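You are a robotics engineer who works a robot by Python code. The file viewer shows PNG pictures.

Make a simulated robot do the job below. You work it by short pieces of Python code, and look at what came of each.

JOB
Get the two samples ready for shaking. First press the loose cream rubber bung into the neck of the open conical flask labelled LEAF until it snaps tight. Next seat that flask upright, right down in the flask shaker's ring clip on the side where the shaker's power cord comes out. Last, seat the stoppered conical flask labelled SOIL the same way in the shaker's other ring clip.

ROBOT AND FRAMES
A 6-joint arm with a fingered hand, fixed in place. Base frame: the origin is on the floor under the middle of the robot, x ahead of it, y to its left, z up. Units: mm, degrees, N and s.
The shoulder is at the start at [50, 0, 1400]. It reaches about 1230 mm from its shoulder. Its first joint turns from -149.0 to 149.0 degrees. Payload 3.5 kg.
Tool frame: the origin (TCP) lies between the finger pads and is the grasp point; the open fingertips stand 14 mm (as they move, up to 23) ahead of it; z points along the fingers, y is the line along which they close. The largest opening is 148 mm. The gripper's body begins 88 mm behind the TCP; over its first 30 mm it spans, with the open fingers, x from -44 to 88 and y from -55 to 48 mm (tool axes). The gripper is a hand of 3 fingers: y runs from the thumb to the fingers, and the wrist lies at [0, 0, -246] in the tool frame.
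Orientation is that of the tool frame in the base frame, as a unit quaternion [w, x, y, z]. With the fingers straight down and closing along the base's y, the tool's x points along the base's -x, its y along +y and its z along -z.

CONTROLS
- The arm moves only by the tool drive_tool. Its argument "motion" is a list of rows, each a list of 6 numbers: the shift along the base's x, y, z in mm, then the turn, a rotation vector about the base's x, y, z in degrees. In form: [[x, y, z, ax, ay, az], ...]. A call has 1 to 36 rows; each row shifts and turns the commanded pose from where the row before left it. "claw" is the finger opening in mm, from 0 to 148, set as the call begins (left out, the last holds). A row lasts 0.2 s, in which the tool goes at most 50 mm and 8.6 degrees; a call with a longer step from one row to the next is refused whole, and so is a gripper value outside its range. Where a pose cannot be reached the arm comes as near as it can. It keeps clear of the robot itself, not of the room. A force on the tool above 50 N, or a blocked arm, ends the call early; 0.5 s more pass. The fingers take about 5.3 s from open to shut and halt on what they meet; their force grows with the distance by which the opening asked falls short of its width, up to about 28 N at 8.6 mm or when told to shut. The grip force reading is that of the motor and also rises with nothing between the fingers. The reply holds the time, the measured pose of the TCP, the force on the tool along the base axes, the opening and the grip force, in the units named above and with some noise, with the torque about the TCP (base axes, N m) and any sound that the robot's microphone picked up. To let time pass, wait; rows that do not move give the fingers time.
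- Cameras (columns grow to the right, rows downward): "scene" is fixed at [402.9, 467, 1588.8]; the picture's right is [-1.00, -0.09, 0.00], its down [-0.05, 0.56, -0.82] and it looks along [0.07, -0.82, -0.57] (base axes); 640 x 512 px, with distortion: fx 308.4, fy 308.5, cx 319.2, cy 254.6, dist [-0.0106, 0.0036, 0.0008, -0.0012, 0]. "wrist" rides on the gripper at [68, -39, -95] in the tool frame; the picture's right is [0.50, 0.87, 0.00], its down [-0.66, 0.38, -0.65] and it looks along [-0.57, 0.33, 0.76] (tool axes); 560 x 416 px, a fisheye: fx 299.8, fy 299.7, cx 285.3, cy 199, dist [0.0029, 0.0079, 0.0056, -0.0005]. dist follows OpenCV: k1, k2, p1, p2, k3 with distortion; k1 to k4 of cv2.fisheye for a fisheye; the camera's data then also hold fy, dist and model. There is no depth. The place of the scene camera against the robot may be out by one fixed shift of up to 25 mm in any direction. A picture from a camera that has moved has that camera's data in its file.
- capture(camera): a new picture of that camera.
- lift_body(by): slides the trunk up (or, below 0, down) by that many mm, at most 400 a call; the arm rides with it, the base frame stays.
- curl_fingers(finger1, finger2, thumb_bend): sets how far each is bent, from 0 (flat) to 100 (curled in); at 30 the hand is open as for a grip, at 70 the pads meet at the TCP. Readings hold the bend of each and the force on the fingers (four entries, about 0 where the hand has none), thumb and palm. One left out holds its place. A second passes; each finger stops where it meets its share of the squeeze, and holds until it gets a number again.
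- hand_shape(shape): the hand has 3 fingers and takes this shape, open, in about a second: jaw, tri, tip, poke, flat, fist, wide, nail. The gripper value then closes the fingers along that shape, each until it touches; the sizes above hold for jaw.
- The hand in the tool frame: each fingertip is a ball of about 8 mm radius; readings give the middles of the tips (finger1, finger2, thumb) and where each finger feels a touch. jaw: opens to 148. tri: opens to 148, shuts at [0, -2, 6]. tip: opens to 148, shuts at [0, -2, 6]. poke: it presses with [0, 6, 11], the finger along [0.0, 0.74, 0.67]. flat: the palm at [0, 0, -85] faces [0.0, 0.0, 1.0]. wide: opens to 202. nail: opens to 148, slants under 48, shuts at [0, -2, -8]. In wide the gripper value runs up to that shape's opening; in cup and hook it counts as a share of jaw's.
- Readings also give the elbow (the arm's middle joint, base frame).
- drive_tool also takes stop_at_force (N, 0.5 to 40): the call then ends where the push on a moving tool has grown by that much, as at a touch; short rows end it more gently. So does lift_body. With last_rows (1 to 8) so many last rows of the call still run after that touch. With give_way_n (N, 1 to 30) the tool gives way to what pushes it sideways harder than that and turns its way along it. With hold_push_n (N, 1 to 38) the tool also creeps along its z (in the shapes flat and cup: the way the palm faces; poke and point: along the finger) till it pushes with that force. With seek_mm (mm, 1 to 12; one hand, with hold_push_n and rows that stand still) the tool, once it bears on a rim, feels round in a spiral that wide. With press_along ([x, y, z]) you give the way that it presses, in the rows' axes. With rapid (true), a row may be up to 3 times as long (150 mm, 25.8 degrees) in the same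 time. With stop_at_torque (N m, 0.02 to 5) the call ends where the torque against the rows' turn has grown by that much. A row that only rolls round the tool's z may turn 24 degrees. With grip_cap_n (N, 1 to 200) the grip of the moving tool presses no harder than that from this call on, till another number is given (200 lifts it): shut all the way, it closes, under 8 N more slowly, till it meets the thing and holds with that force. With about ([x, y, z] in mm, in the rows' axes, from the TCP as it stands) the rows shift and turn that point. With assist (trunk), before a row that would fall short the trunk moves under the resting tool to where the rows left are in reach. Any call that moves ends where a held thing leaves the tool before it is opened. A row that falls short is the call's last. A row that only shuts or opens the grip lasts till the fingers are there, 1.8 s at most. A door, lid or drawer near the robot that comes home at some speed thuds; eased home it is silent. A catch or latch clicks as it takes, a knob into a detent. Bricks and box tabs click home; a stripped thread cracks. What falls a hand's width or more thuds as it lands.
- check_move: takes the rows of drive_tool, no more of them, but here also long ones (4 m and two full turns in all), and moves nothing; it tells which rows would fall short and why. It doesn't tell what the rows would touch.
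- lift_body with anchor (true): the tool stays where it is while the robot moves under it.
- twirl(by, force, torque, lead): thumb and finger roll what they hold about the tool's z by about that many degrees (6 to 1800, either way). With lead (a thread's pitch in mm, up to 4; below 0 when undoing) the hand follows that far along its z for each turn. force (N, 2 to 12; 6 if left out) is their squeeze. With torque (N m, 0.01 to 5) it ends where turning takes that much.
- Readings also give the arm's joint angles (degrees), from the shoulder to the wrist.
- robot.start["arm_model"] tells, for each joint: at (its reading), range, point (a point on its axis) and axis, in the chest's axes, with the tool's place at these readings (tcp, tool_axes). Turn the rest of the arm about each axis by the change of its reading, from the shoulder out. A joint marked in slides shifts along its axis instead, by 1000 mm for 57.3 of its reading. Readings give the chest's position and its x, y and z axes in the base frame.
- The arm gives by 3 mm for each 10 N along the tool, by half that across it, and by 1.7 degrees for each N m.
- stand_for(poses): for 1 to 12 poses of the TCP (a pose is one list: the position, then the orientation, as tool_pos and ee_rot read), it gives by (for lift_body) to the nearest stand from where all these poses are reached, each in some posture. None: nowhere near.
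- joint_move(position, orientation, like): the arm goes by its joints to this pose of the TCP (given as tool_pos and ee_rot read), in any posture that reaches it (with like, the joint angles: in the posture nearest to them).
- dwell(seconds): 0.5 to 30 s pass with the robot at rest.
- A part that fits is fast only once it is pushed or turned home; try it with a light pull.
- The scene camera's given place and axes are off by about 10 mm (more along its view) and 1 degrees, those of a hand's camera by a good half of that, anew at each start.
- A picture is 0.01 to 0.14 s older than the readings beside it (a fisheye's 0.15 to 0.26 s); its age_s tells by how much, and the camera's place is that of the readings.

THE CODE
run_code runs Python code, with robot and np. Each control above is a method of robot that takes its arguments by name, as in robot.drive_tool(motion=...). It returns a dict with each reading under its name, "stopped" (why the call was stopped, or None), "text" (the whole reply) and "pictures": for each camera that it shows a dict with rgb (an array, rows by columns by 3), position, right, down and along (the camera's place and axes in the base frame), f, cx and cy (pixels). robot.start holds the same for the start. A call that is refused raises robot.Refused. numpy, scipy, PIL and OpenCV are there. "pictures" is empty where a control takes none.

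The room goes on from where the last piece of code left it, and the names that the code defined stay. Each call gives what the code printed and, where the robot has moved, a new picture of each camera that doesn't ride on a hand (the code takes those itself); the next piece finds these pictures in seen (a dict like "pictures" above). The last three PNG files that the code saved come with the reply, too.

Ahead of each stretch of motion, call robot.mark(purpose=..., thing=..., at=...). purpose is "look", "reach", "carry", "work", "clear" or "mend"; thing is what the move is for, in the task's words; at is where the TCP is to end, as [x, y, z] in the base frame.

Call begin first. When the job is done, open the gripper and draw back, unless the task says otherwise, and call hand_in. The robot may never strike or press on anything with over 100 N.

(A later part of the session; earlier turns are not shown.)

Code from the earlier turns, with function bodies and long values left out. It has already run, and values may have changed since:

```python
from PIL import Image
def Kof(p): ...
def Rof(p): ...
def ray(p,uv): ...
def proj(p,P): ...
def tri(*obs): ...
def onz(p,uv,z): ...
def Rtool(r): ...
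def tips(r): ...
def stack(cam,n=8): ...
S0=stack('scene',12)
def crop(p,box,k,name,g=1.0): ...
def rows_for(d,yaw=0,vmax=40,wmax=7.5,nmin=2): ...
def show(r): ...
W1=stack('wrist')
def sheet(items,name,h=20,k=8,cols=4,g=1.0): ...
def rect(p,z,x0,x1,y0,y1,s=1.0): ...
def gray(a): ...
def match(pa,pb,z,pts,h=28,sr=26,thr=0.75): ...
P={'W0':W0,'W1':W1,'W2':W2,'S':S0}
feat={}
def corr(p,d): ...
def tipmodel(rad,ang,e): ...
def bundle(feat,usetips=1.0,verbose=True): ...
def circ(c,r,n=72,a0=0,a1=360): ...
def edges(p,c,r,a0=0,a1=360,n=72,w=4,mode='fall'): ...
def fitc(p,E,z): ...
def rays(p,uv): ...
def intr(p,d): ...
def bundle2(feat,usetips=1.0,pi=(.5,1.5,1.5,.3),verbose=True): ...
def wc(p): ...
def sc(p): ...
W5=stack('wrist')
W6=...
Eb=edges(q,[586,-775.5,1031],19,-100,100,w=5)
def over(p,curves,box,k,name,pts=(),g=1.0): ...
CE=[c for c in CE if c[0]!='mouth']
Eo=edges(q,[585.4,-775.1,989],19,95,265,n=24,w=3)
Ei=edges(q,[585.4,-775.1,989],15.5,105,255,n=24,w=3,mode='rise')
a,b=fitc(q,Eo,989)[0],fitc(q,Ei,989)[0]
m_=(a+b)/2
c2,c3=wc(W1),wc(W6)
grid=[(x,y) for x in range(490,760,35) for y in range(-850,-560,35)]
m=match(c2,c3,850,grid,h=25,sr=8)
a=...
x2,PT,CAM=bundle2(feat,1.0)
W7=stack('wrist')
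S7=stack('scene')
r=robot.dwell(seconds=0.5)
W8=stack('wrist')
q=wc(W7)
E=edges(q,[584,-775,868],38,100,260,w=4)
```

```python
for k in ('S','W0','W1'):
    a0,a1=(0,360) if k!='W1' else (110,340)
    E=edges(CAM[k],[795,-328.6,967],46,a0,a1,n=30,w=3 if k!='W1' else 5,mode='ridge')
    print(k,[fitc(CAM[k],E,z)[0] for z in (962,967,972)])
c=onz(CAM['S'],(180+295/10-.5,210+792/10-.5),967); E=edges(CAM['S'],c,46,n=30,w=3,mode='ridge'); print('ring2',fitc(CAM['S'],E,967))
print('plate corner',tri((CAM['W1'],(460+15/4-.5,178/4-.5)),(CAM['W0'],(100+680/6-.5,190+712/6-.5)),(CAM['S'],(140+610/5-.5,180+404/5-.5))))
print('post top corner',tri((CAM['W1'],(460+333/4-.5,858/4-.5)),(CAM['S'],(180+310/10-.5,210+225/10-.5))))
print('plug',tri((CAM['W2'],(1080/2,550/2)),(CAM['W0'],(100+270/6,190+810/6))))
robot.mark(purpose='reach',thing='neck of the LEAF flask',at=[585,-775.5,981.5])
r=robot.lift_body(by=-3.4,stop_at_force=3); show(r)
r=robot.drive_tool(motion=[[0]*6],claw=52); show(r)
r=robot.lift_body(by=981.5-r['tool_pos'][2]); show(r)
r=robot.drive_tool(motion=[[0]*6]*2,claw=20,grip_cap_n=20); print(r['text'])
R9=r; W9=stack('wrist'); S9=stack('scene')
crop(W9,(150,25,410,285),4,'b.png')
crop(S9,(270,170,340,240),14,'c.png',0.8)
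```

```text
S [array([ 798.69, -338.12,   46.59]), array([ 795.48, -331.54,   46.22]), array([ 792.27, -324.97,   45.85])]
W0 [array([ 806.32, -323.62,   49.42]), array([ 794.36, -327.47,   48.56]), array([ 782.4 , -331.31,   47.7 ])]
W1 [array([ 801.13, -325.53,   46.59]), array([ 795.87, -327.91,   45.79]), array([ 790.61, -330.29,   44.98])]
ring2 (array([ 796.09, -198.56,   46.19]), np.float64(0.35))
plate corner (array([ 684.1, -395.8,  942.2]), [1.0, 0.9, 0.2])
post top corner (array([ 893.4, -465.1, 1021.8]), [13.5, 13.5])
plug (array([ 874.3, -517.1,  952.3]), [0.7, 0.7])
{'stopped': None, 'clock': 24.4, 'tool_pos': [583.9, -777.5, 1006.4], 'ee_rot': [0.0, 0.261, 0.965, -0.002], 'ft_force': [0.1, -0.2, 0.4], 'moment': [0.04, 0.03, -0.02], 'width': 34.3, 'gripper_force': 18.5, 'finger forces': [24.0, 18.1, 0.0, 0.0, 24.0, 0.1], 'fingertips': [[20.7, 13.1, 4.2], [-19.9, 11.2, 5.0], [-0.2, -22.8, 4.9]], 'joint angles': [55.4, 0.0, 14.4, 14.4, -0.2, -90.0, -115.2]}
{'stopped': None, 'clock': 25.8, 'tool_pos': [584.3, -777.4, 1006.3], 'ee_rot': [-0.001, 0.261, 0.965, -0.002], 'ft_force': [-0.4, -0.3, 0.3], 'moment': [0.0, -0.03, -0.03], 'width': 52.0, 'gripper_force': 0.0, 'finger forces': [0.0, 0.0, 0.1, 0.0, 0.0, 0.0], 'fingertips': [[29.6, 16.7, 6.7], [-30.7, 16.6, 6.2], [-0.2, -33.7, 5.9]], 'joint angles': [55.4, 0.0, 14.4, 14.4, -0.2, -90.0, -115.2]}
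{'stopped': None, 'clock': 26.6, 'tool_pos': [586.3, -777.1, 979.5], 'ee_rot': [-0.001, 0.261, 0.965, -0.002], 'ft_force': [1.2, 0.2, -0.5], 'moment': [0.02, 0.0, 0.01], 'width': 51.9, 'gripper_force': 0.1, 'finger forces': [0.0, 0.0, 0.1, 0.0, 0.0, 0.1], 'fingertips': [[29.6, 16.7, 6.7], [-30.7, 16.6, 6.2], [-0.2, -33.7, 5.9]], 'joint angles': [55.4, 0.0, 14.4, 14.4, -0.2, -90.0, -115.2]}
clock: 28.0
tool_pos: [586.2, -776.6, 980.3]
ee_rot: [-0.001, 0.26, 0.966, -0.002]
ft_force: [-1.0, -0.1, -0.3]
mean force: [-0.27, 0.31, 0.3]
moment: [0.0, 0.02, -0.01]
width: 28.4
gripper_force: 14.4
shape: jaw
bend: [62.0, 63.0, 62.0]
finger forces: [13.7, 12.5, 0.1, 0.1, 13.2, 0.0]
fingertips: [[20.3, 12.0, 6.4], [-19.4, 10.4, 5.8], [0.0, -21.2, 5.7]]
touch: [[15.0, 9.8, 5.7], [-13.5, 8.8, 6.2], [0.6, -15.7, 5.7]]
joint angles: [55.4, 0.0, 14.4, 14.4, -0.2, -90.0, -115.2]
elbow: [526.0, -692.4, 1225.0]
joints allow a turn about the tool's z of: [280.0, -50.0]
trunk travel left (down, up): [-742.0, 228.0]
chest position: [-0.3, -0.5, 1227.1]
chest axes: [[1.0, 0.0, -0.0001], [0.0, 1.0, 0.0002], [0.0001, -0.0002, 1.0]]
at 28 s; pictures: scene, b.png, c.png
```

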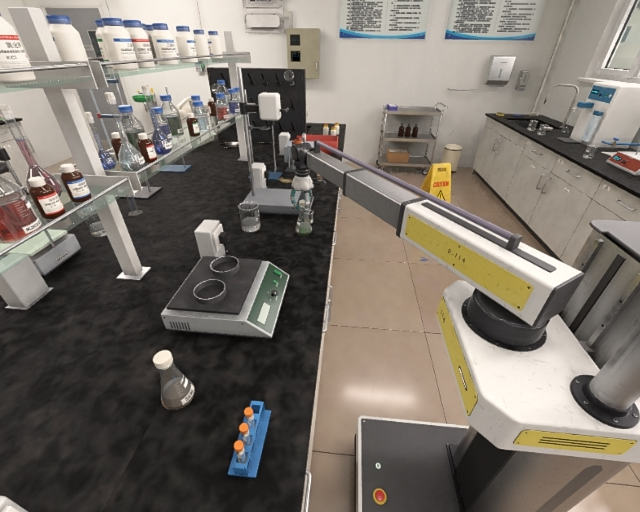

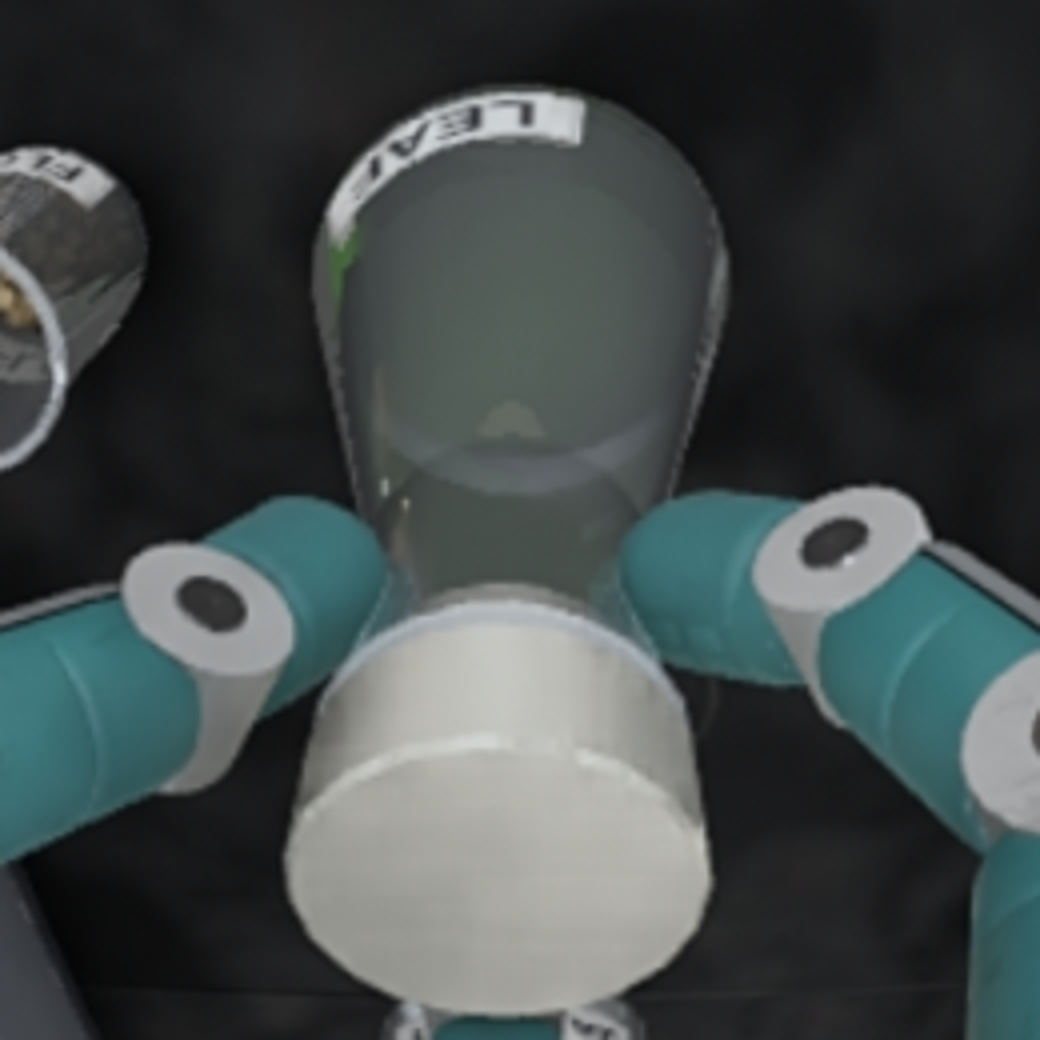

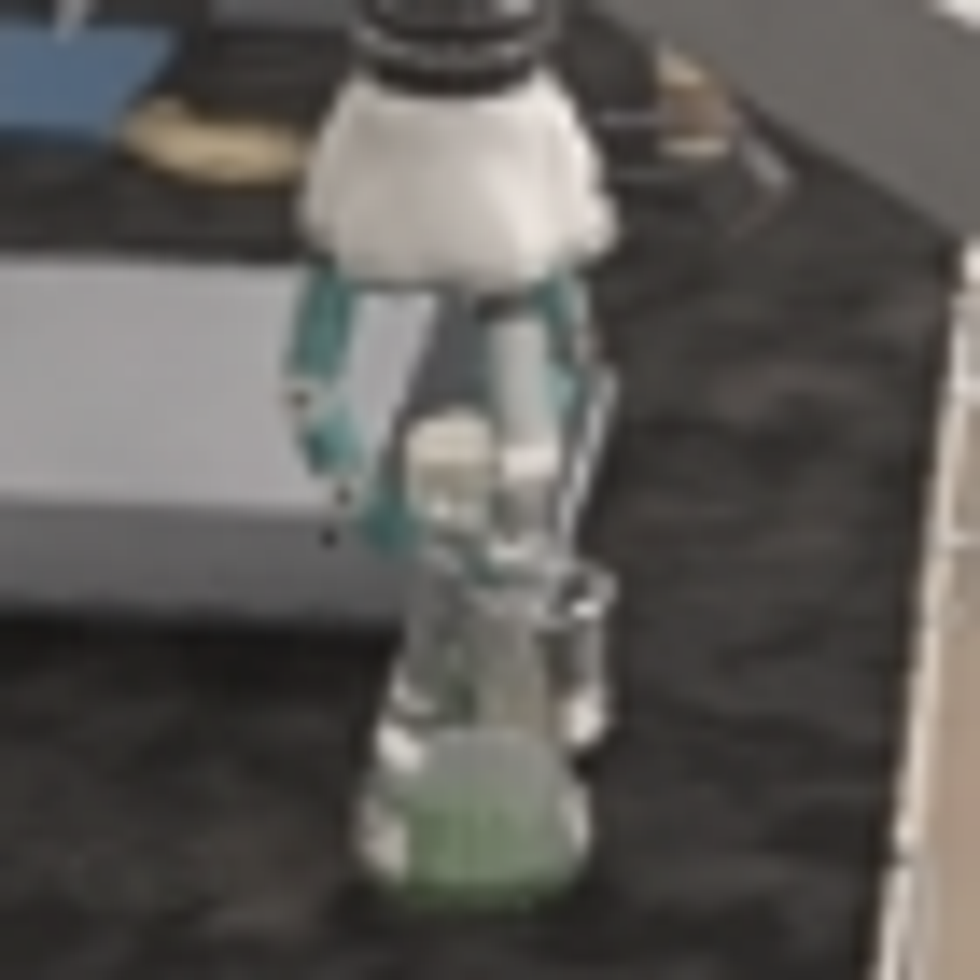

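```python
print('pillar',onz(CAM['S'],(133,273),851))
robot.mark(purpose='carry',thing='LEAF flask to the ring clip on the power cord side',at=[795.5,-328.5,1072])
r=robot.lift_body(by=145); show(r)
if not r['stopped'] and r['width']>25:
    p=r['tool_pos']
    r=robot.drive_tool(motion=rows_for([795.5-585.8,-328.3+776.7,0],0,vmax=42)+[[0]*6]*2); print(r['text'])
R10=r; W10=stack('wrist'); S10=stack('scene')
crop(W10,(0,0,560,416),2,'a.png',0.8)
crop(S10,(170,190,270,315),8,'c.png',0.8)
```

```text
pillar [1201.2 -385.8  851. ]
{'stopped': None, 'clock': 30.2, 'tool_pos': [585.9, -776.2, 1127.2], 'ee_rot': [-0.001, 0.261, 0.965, -0.002], 'ft_force': [0.4, -0.8, -2.7], 'moment': [-0.02, -0.02, -0.02], 'width': 28.6, 'gripper_force': 20.6, 'finger forces': [18.7, 17.1, 0.1, 0.0, 18.5, 0.0], 'fingertips': [[20.3, 12.0, 6.4], [-17.8, 9.9, 5.5], [-0.2, -21.5, 5.0]], 'joint angles': [55.3, 0.0, 14.4, 14.4, -0.2, -90.0, -115.2]}
clock: 34.3
tool_pos: [795.3, -327.8, 1126.6]
ee_rot: [-0.001, 0.261, 0.965, -0.002]
ft_force: [0.1, -1.6, -2.3]
mean force: [-0.3, -0.02, -2.26]
moment: [0.02, 0.01, -0.05]
width: 28.6
gripper_force: 19.3
shape: jaw
bend: [62.0, 63.0, 62.0]
finger forces: [19.8, 16.7, 0.0, 0.1, 18.7, 0.0]
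fingertips: [[20.3, 12.0, 6.4], [-17.2, 10.9, 5.2], [-0.2, -21.5, 5.0]]
touch: [[15.6, 10.4, 6.0], [-14.0, 7.9, 5.0], [0.6, -15.6, 5.1]]
joint angles: [23.7, 0.0, 10.7, 10.7, -0.2, -90.1, -83.5]
elbow: [705.5, -285.6, 1371.2]
joints allow a turn about the tool's z of: [250.0, -80.0]
trunk travel left (down, up): [-887.0, 83.0]
chest position: [-0.4, -0.6, 1372.0]
chest axes: [[1.0, 0.0, -0.0002], [0.0, 1.0, 0.0001], [0.0002, -0.0001, 1.0]]
at 34 s; pictures: scene, a.png, c.png
```

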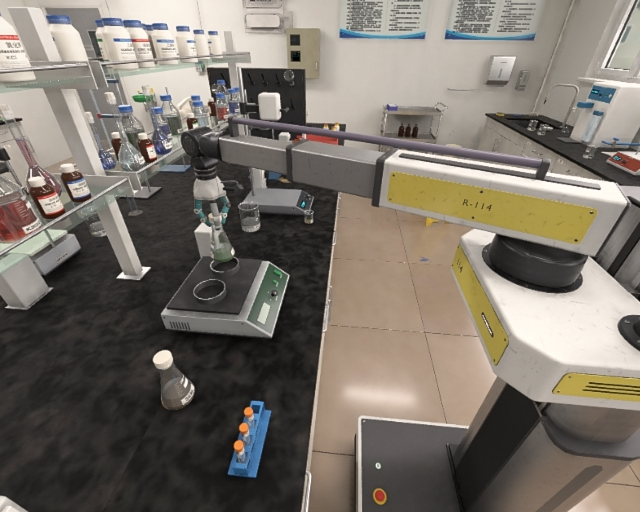

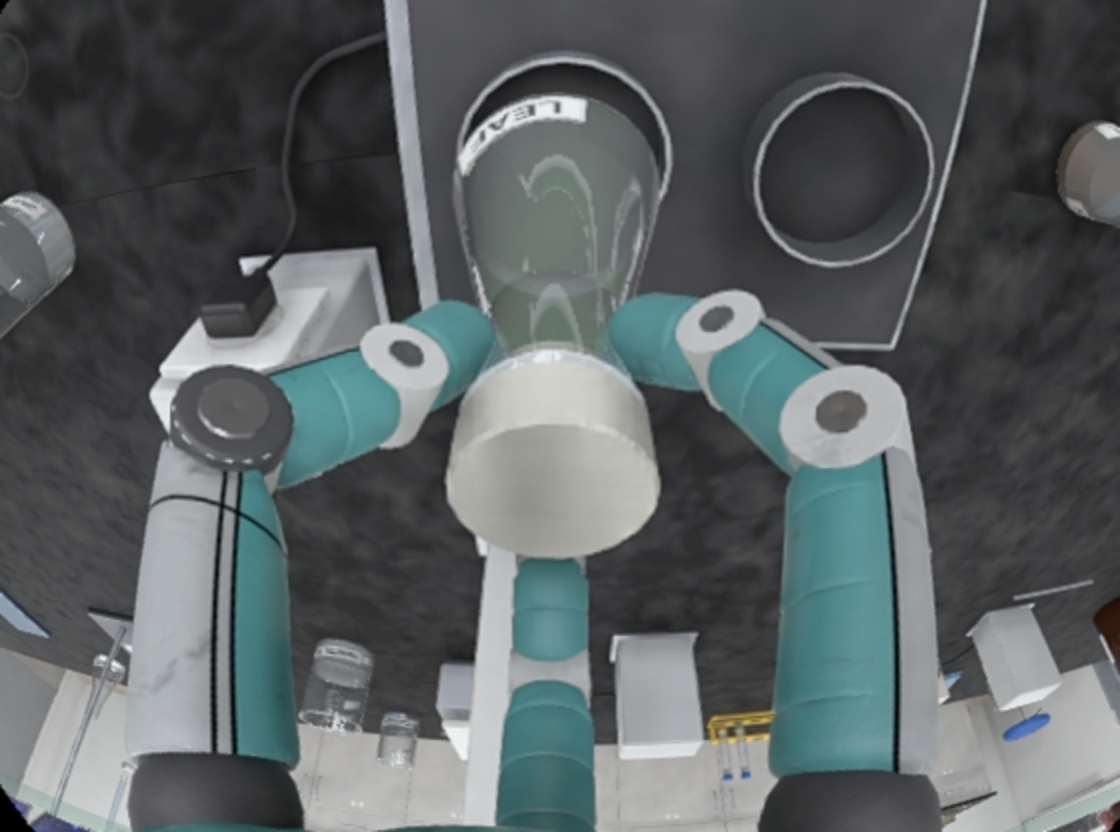

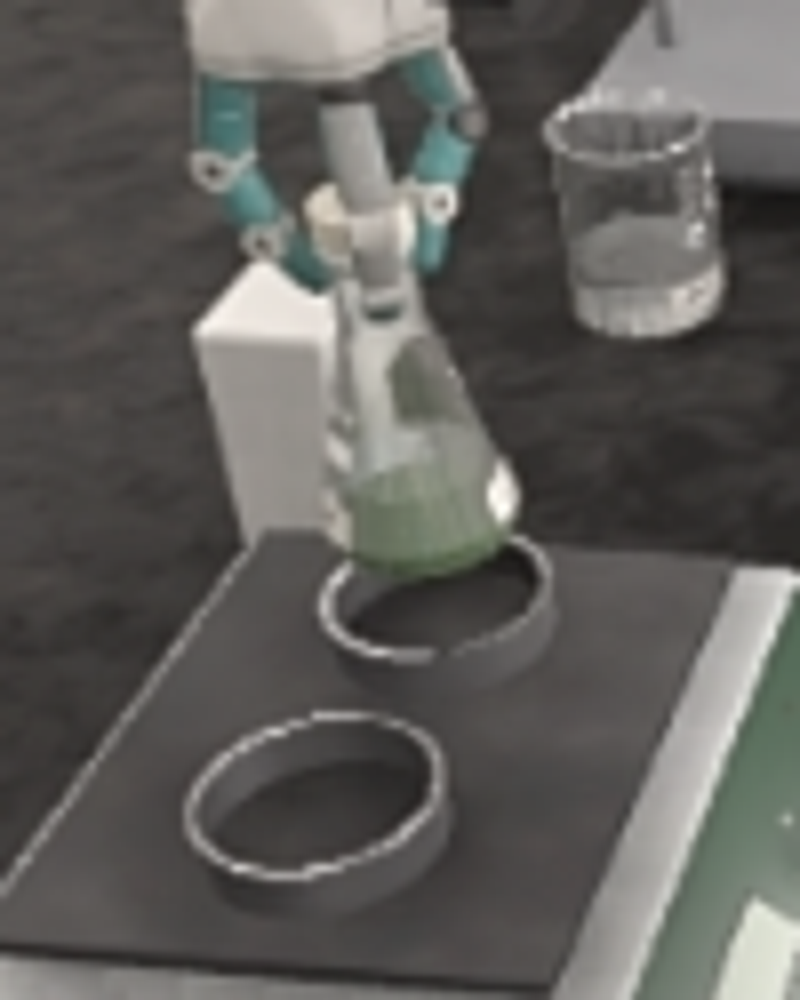

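```python
q=wc(W10); print(q['position'],W10['position'])
E1=edges(q,[795.5,-328,967],46,95,265,n=40,w=4,mode='ridge'); E2=edges(q,[796,-198,967],46,n=60,w=5,mode='ridge')
for z in (964,967,970): print(z,fitc(q,E1,z),fitc(q,E2,z))
zb=1126.6-129.5
Ef=edges(q,[797,-329,zb+14],39.3,95,265,n=40,w=4)
for dz in (10,14,18): print('body',dz,fitc(q,Ef,zb+dz))
Et=edges(q,[796,-328,zb+156],19,-100,100,w=5)
for dz in (154,156): print('top',dz,fitc(q,Et,zb+dz))
q9=wc(W9); print('on bench',fitc(q9,edges(q9,[586,-776.5,865],39.3,95,265,n=40,w=4),865),fitc(q9,edges(q9,[586,-776.5,1006],19,-100,100,w=6),1006))
over(q,[],(210,10,480,150),4,'a.png',[E1,E2,Ef])
```

```text
[ 713.7377618  -323.08987986 1222.70887221] [ 716.6 -328.4 1222.2]
964 (array([ 795.24, -326.96,   46.53]), np.float64(0.1)) (array([ 795.49, -192.57,   46.57]), np.float64(0.08))
967 (array([ 794.29, -326.92,   45.99]), np.float64(0.1)) (array([ 794.54, -194.09,   46.03]), np.float64(0.08))
970 (array([ 793.35, -326.87,   45.45]), np.float64(0.09)) (array([ 793.59, -195.6 ,   45.49]), np.float64(0.08))
body 10 (array([ 795.99, -328.85,   39.89]), np.float64(0.22))
body 14 (array([ 794.46, -328.74,   39.15]), np.float64(0.21))
body 18 (array([ 792.94, -328.63,   38.41]), np.float64(0.21))
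top 154 (array([ 798.07, -326.99,   19.49]), np.float64(0.14))
top 156 (array([ 795.71, -326.88,   18.95]), np.float64(0.14))
on bench (array([ 585.27, -776.36,   39.26]), np.float64(0.19)) (array([ 587.63, -776.2 ,   19.28]), np.float64(0.09))
at 34 s; pictures: a.png
```

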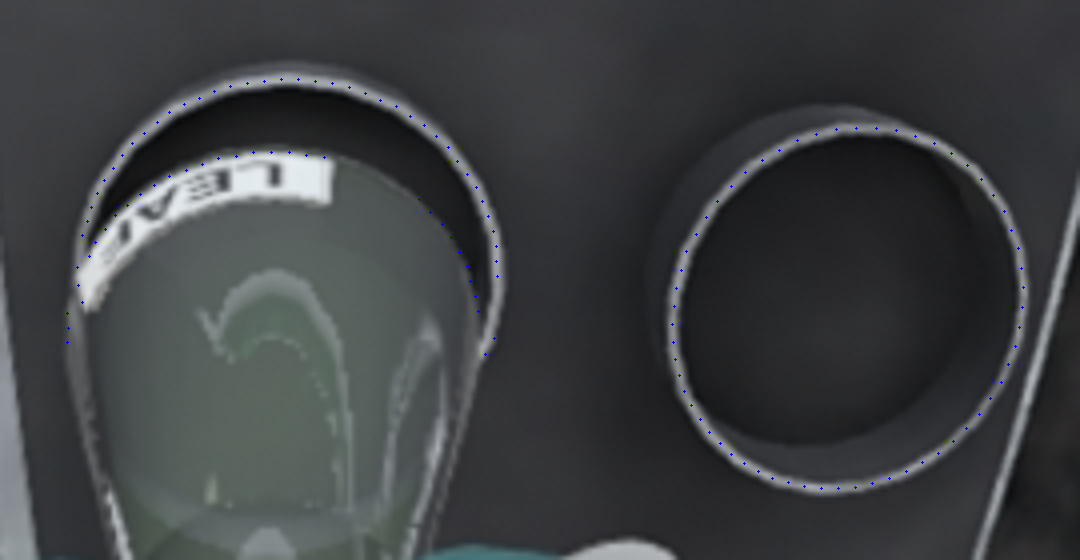

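```python
robot.mark(purpose='carry',thing='seat the LEAF flask in the ring clip on the power cord side',at=[795.3,-327.8,1071])
r=robot.lift_body(by=-62,stop_at_force=4.5); print(r['text'])
R11=r; W11=stack('wrist'); S11=stack('scene')
crop(W11,(150,10,410,285),4,'a.png',0.8)
crop(S11,(170,190,270,315),8,'c.png',0.8)
```

```text
clock: 38.1
tool_pos: [794.6, -327.5, 1077.4]
ee_rot: [-0.002, 0.26, 0.966, -0.002]
ft_force: [-0.7, -0.3, -2.6]
moment: [0.0, 0.01, -0.02]
width: 29.1
gripper_force: 19.6
shape: jaw
bend: [62.0, 64.0, 62.0]
finger forces: [21.2, 19.0, 0.0, 0.1, 19.6, 0.0]
fingertips: [[20.3, 12.0, 6.4], [-18.0, 10.3, 5.4], [-0.2, -21.5, 5.0]]
touch: [[15.9, 9.9, 6.2], [-14.3, 8.1, 5.0], [1.3, -16.0, 4.7]]
joint angles: [23.7, 0.0, 10.7, 10.7, -0.1, -90.2, -83.6]
elbow: [704.4, -287.9, 1321.5]
trunk travel left (down, up): [-836.0, 134.0]
chest position: [0.1, 0.4, 1321.4]
chest axes: [[1.0, 0.0, 0.0001], [0.0, 1.0, -0.0001], [-0.0001, 0.0001, 1.0]]
stopped: the force on the tool changed by as much as was asked; the commanded pose is now the measured one
at 38 s; pictures: scene, a.png, c.png
```

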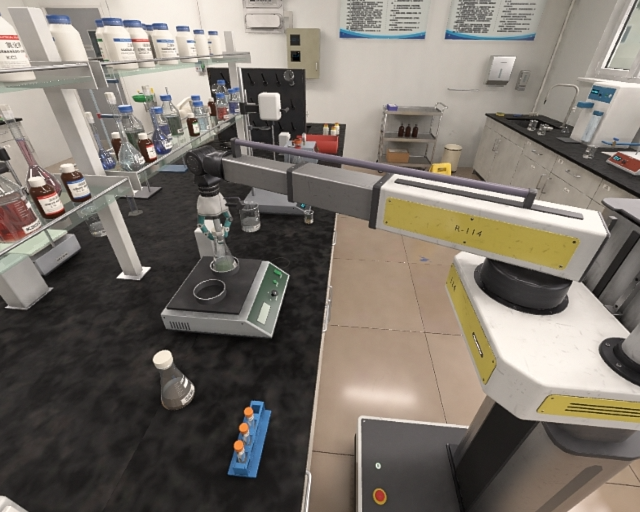

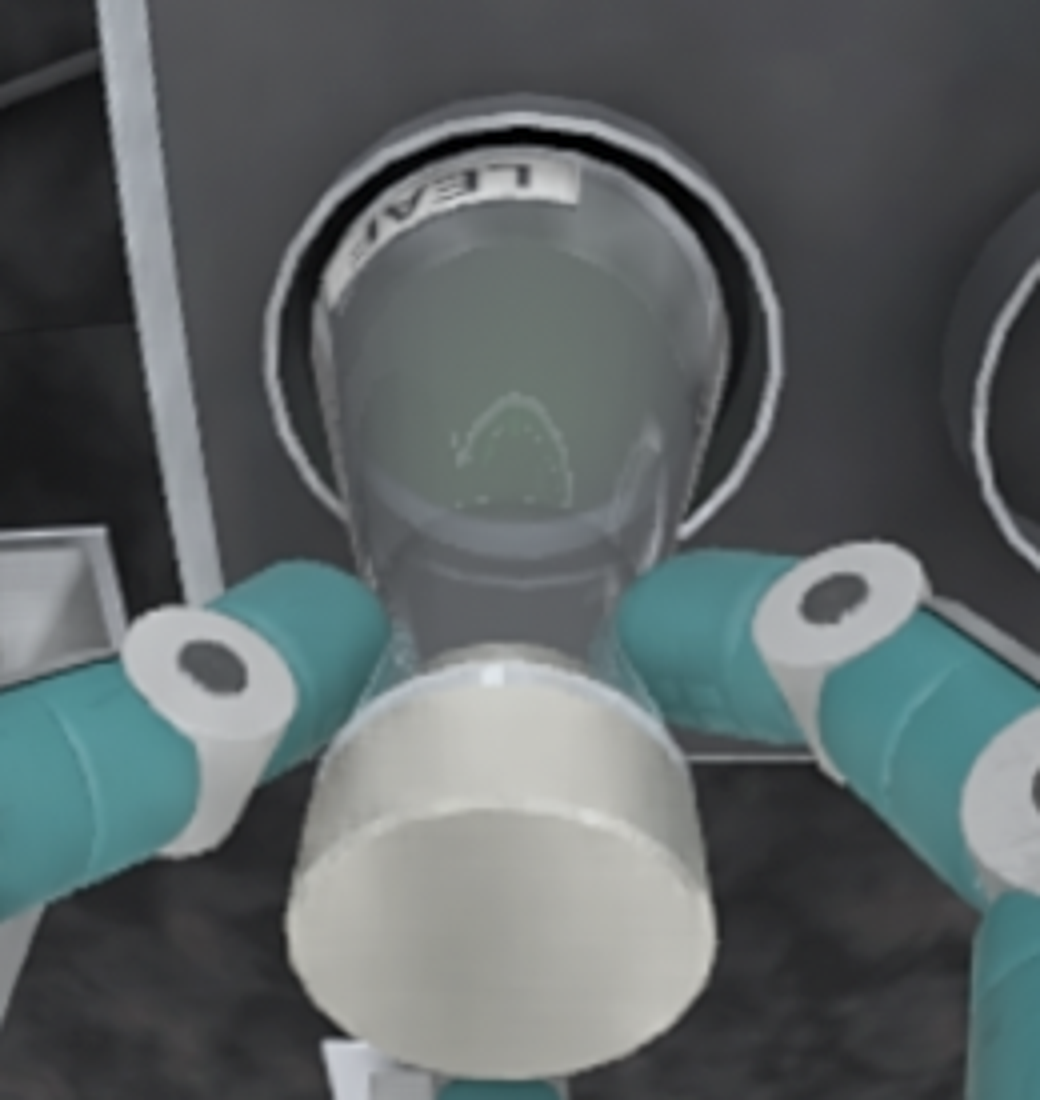

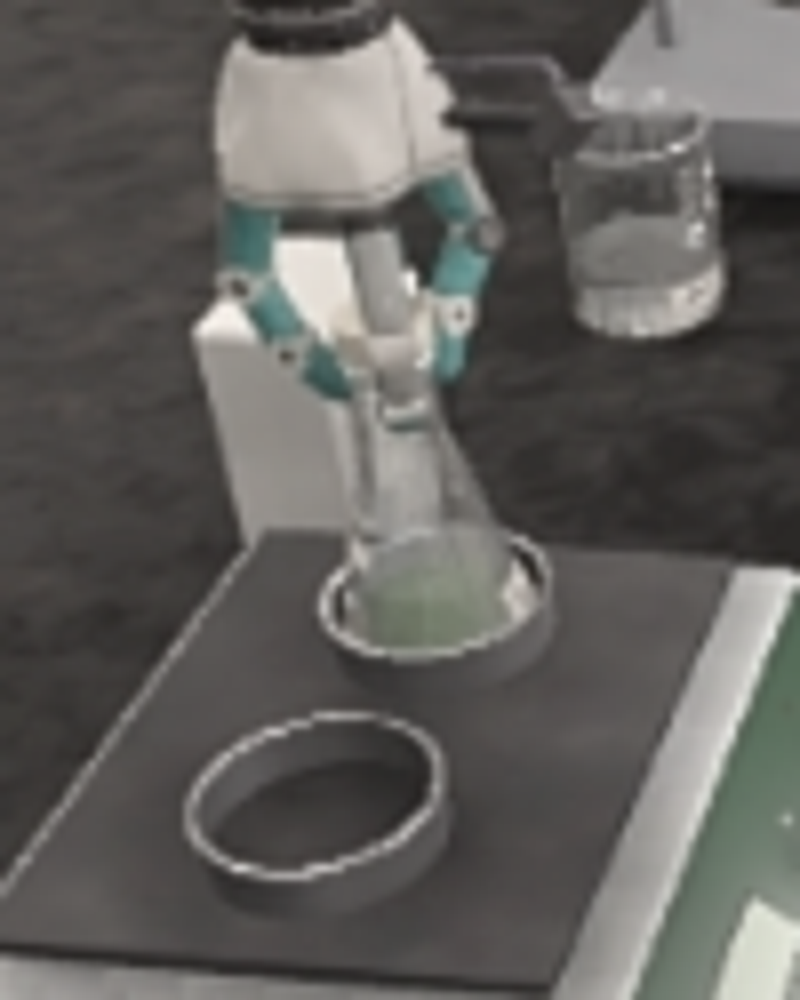

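```python
for Wk in (W10,W11):
    q=wc(Wk); E2=edges(q,[794.5,-194,967],46,n=60,w=5,mode='ridge'); print('ring2 top',fitc(q,E2,967))
    Eb2=edges(q,[794.5,-194,944],44.8,0,110,n=40,w=5,mode='rise')
    for z in (940,943,946,949): print(z,fitc(q,Eb2,z), np.median([np.linalg.norm(onz(q,e,z)[:2]-fitc(q,E2,967)[0][:2]) for e in Eb2]).round(2))
over(q,[],(360,20,540,200),5,'a.png',[E2,Eb2],0.6)
crop(W11,(0,0,560,416),2,'b.png',0.8)
```

```text
ring2 top (array([ 794.53, -194.09,   46.03]), np.float64(0.07))
940 (array([ 791.66, -195.03,   50.76]), np.float64(0.27)) 48.17
943 (array([ 790.83, -196.39,   50.22]), np.float64(0.27)) 46.16
946 (array([ 790.  , -197.75,   49.68]), np.float64(0.27)) 44.15
949 (array([ 789.17, -199.1 ,   49.14]), np.float64(0.26)) 42.19
ring2 top (array([ 794.01, -192.75,   46.3 ]), np.float64(0.1))
940 (array([ 794.64, -190.71,   47.26]), np.float64(0.19)) 49.05
943 (array([ 793.59, -192.41,   46.65]), np.float64(0.19)) 46.59
946 (array([ 792.54, -194.11,   46.04]), np.float64(0.19)) 44.21
949 (array([ 791.48, -195.8 ,   45.44]), np.float64(0.19)) 42.03
at 38 s; pictures: a.png, b.png
```

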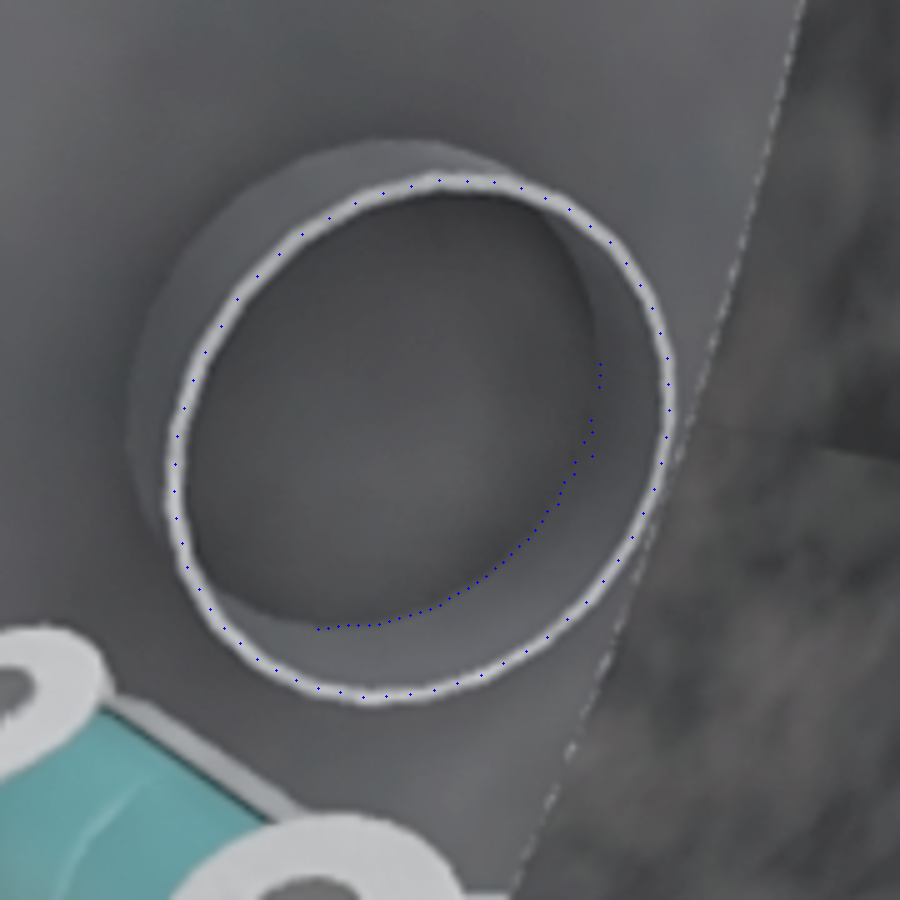

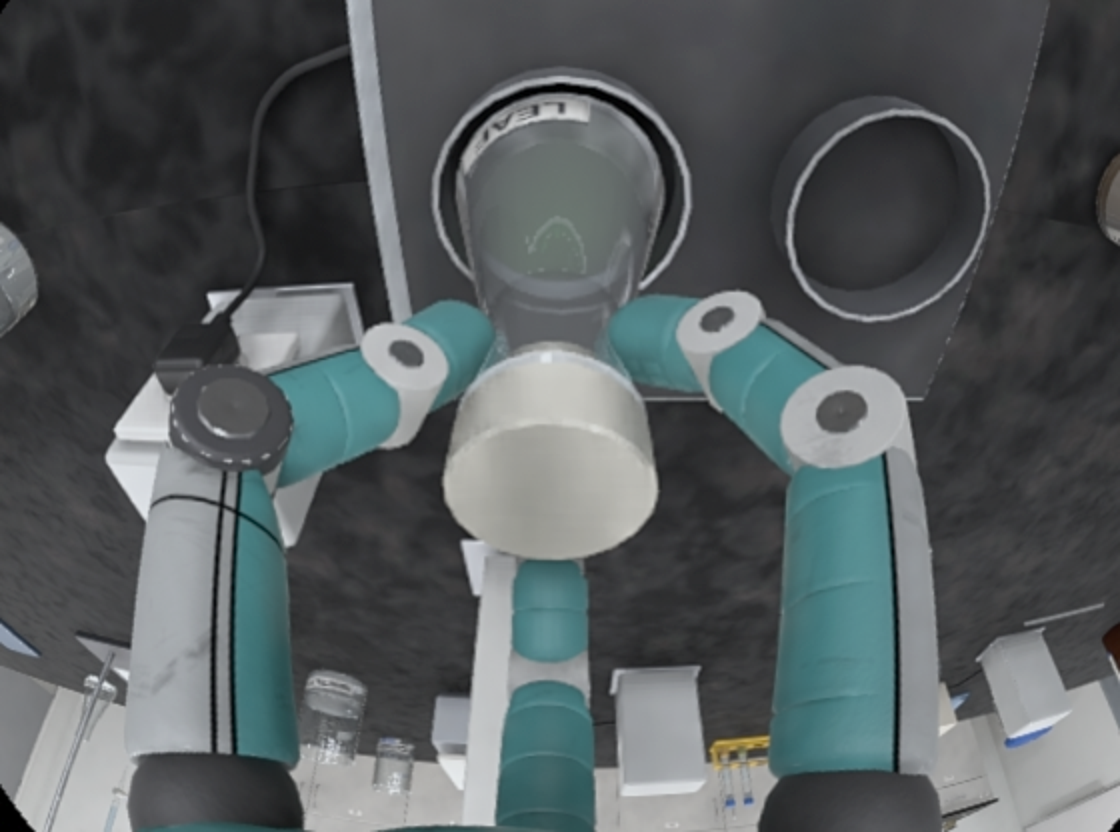

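```python
r=robot.lift_body(by=-1.5); show(r)
r=robot.dwell(seconds=0.5); print(r['text'])
q=wc(W10)
print(tri((CAM['S'],feat['soiltop']['S']),(CAM['W0'],feat['soiltop']['W0'])))
E=edges(q,[785,83,858],40,200,340,n=30,w=6); print(fitc(q,E,856),fitc(q,E,860))
over(q,[circ([785,83,858],40)],(490,40,560,140),8,'a.png',[E],0.6)
```

```text
{'stopped': None, 'clock': 38.7, 'tool_pos': [795.0, -328.2, 1075.8], 'ee_rot': [-0.001, 0.261, 0.965, -0.001], 'ft_force': [-0.3, -0.1, 2.6], 'moment': [0.01, 0.02, -0.02], 'width': 29.3, 'gripper_force': 19.7, 'finger forces': [21.0, 19.8, 0.0, 0.0, 20.4, 0.0], 'fingertips': [[20.3, 12.0, 6.4], [-18.0, 10.3, 5.4], [-0.2, -21.5, 5.0]], 'joint angles': [23.7, 0.0, 10.7, 10.7, -0.1, -90.1, -83.6]}
clock: 39.2
tool_pos: [795.1, -328.2, 1075.7]
ee_rot: [-0.001, 0.261, 0.965, -0.001]
ft_force: [0.6, 0.9, 4.0]
mean force: [0.35, -0.25, 3.68]
moment: [0.06, 0.06, 0.0]
width: 29.3
gripper_force: 19.7
shape: jaw
bend: [62.0, 64.0, 62.0]
finger forces: [21.2, 19.6, 0.1, 0.0, 20.5, 0.0]
fingertips: [[20.3, 12.0, 6.4], [-18.0, 10.3, 5.4], [-0.2, -21.5, 5.0]]
touch: [[15.8, 9.3, 6.7], [-13.5, 8.3, 5.2], [1.4, -16.6, 5.5]]
joint angles: [23.7, 0.0, 10.7, 10.7, -0.1, -90.1, -83.6]
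elbow: [703.3, -288.6, 1321.2]
trunk travel left (down, up): [-835.0, 135.0]
chest position: [0.1, 0.0, 1320.5]
chest axes: [[1.0, 0.0, 0.0002], [0.0, 1.0, -0.0001], [-0.0002, 0.0001, 1.0]]
(array([ 784.8,   83.1, 1008.4]), [0.0, 0.0])
(array([789.84, 106.42,  51.82]), np.float64(1.68)) (array([789.  , 101.74,  51.26]), np.float64(1.66))
at 39 s; pictures: scene, a.png
```

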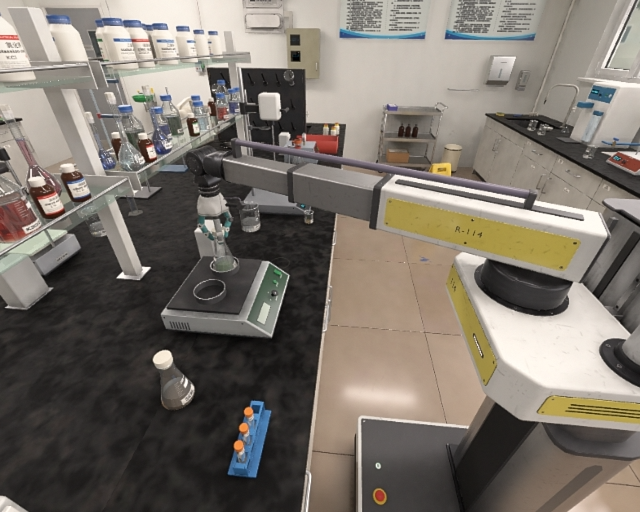

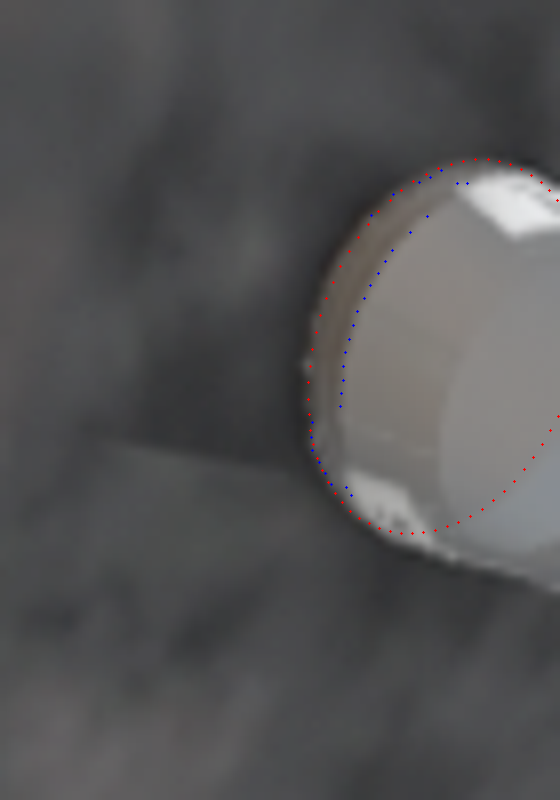

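```python
robot.mark(purpose='clear',thing='LEAF flask',at=[795,-328,1133])
r=robot.drive_tool(motion=[[0]*6],claw=66); show(r)
r=robot.lift_body(by=57); show(r)
W12=stack('wrist',4)
robot.mark(purpose='reach',thing='neck of the stoppered SOIL flask',at=[785,83,981])
p=r['tool_pos']
r=robot.drive_tool(motion=rows_for([785-795,83+328,0],0,vmax=47)+[[0]*6]); show(r)
R13=r; W13=stack('wrist'); S13=stack('scene')
crop(W13,(0,0,560,416),2,'a.png',0.8)
crop(W12,(150,0,410,260),3,'b.png',0.8)
crop(S13,(170,190,270,315),8,'c.png',0.8)
q=wc(W13); Et=edges(q,[785,83,1006],19,-100,100,w=8)
for z in (1004,1007,1010): print(z,fitc(q,Et,z))
```

```text
{'stopped': None, 'clock': 41.2, 'tool_pos': [795.2, -328.2, 1075.3], 'ee_rot': [0.0, 0.261, 0.965, -0.002], 'ft_force': [0.2, -0.6, -0.1], 'moment': [-0.02, 0.02, 0.0], 'width': 66.5, 'gripper_force': 0.1, 'finger forces': [0.0, 0.0, 0.1, 0.1, 0.0, 0.0], 'fingertips': [[35.0, 20.3, 6.1], [-35.6, 20.2, 5.3], [0.4, -40.7, 5.9]], 'joint angles': [23.7, 0.0, 10.7, 10.7, -0.2, -90.1, -83.6]}
{'stopped': None, 'clock': 42.3, 'tool_pos': [795.2, -328.0, 1132.6], 'ee_rot': [0.0, 0.261, 0.965, -0.002], 'ft_force': [-0.1, 0.1, 0.3], 'moment': [-0.02, 0.0, -0.01], 'width': 66.5, 'gripper_force': 0.1, 'finger forces': [0.1, 0.0, 0.0, 0.0, 0.1, 0.0], 'fingertips': [[35.0, 20.3, 6.1], [-35.6, 20.2, 5.3], [0.4, -40.7, 5.9]], 'joint angles': [23.7, 0.0, 10.7, 10.7, -0.2, -90.1, -83.6]}
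{'stopped': None, 'clock': 45.7, 'tool_pos': [785.6, 81.3, 1132.5], 'ee_rot': [0.0, 0.261, 0.965, -0.002], 'ft_force': [0.4, -0.1, 0.2], 'moment': [0.02, 0.01, 0.04], 'width': 66.6, 'gripper_force': 0.0, 'finger forces': [0.0, 0.0, 0.1, 0.1, 0.0, 0.1], 'fingertips': [[35.3, 19.4, 6.4], [-35.6, 20.2, 5.3], [0.4, -40.7, 5.9]], 'joint angles': [-6.5, 0.0, 8.6, 8.6, -0.1, -90.1, -53.4]}
1004 (array([785.  ,  85.14,  19.29]), np.float64(0.08))
1007 (array([783.92,  85.18,  19.03]), np.float64(0.08))
1010 (array([782.83,  85.22,  18.77]), np.float64(0.07))
at 46 s; pictures: scene, a.png, b.png, c.png
```

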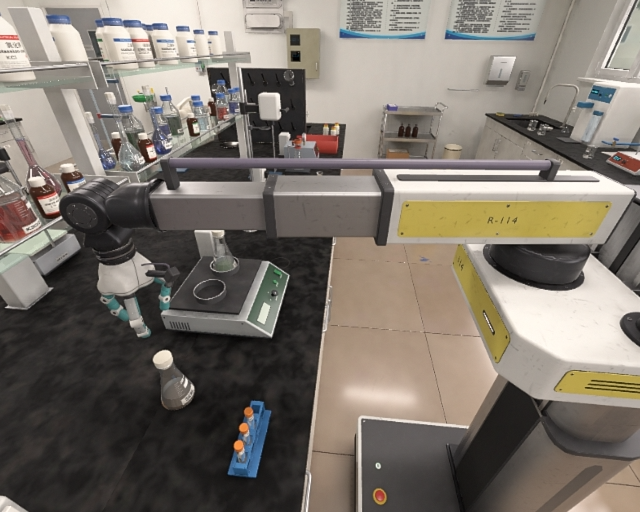

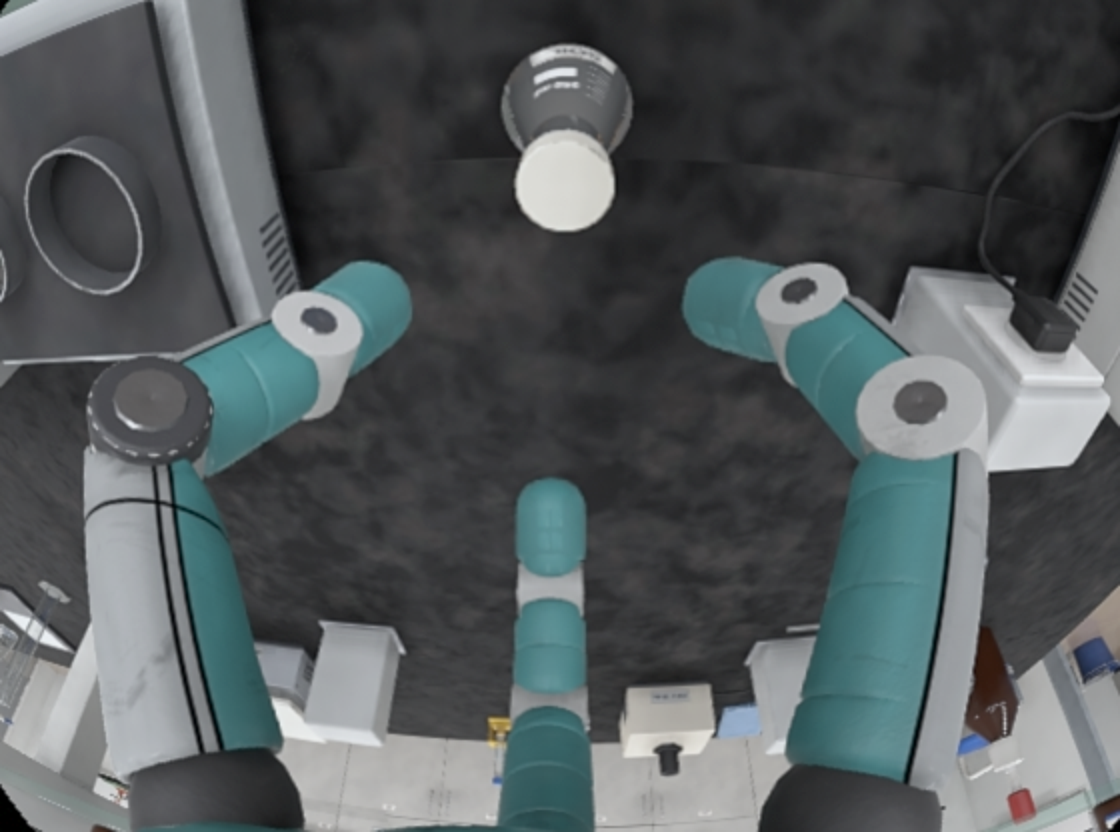

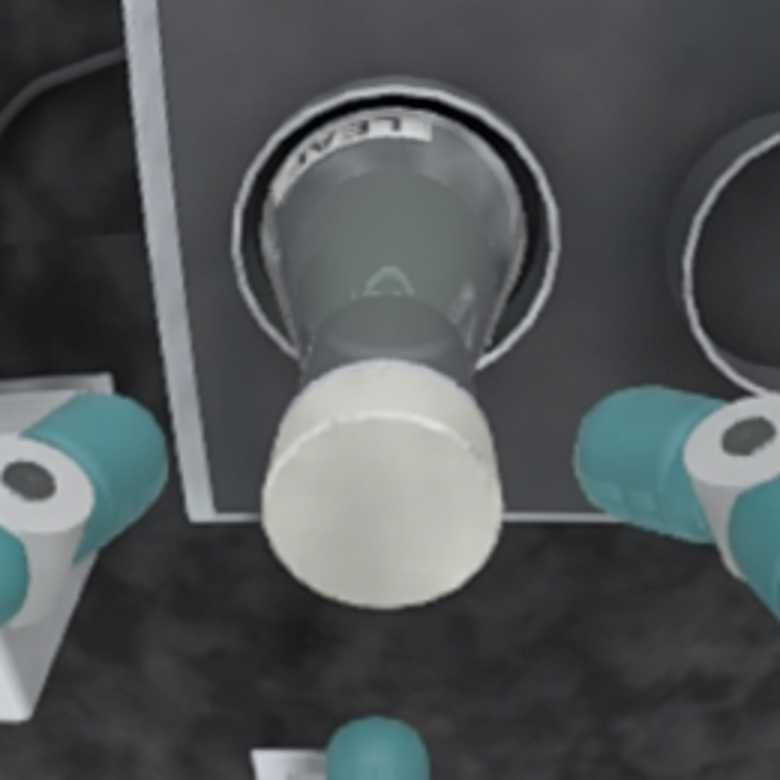

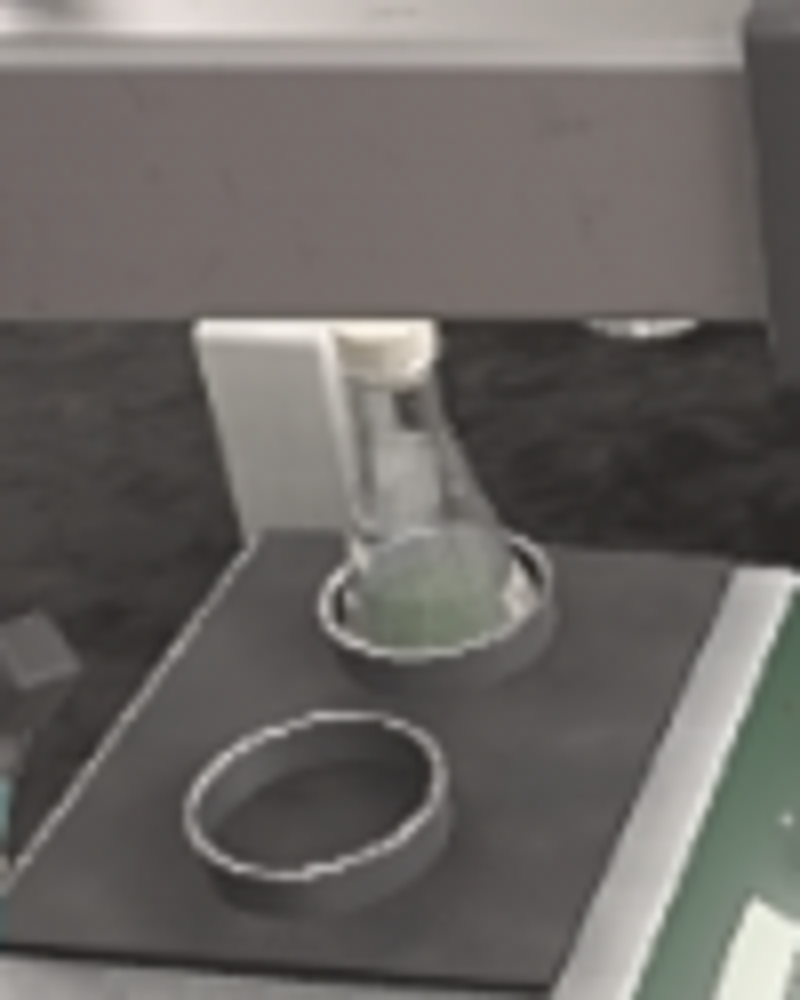

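```python
print(W13['position'],W13['along'], W10['position'],W10['along'])
crop(W13,(240,10,325,80),10,'b.png')
r=robot.lift_body(by=-151.5); show(r)
R14=r; W14=stack('wrist')
Image.fromarray(W14['rgb']).crop((150,25,410,285)).resize((1040,1040),Image.BICUBIC).rotate(180).save('a.png')
q=wc(W14); print(W14['position'])
for z in (996,1000):
    Et=edges(q,[784.5,85,z],19,-100,100,w=8); print(z,fitc(q,Et,z))
```

```text
[ 707.    83.  1227.5] [ 0.6525 -0.0038 -0.7578] [ 716.6 -328.4 1222.2] [ 0.6523 -0.0033 -0.7579]
{'stopped': None, 'clock': 47.7, 'tool_pos': [785.3, 83.1, 979.2], 'ee_rot': [-0.001, 0.261, 0.965, -0.002], 'ft_force': [0.1, -0.1, -0.2], 'moment': [0.01, 0.01, 0.0], 'width': 66.5, 'gripper_force': 0.1, 'finger forces': [0.0, 0.1, 0.0, 0.1, 0.0, 0.0], 'fingertips': [[35.3, 19.4, 6.4], [-35.6, 20.2, 5.3], [0.4, -40.7, 5.9]], 'joint angles': [-6.5, 0.0, 8.6, 8.6, -0.1, -90.1, -53.4]}
[ 707.5   82.2 1075.3]
996 (array([783.35,  84.19,  18.62]), np.float64(0.07))
1000 (array([788.22,  85.82,  17.05]), np.float64(1.45))
at 48 s; pictures: scene, b.png, a.png
```

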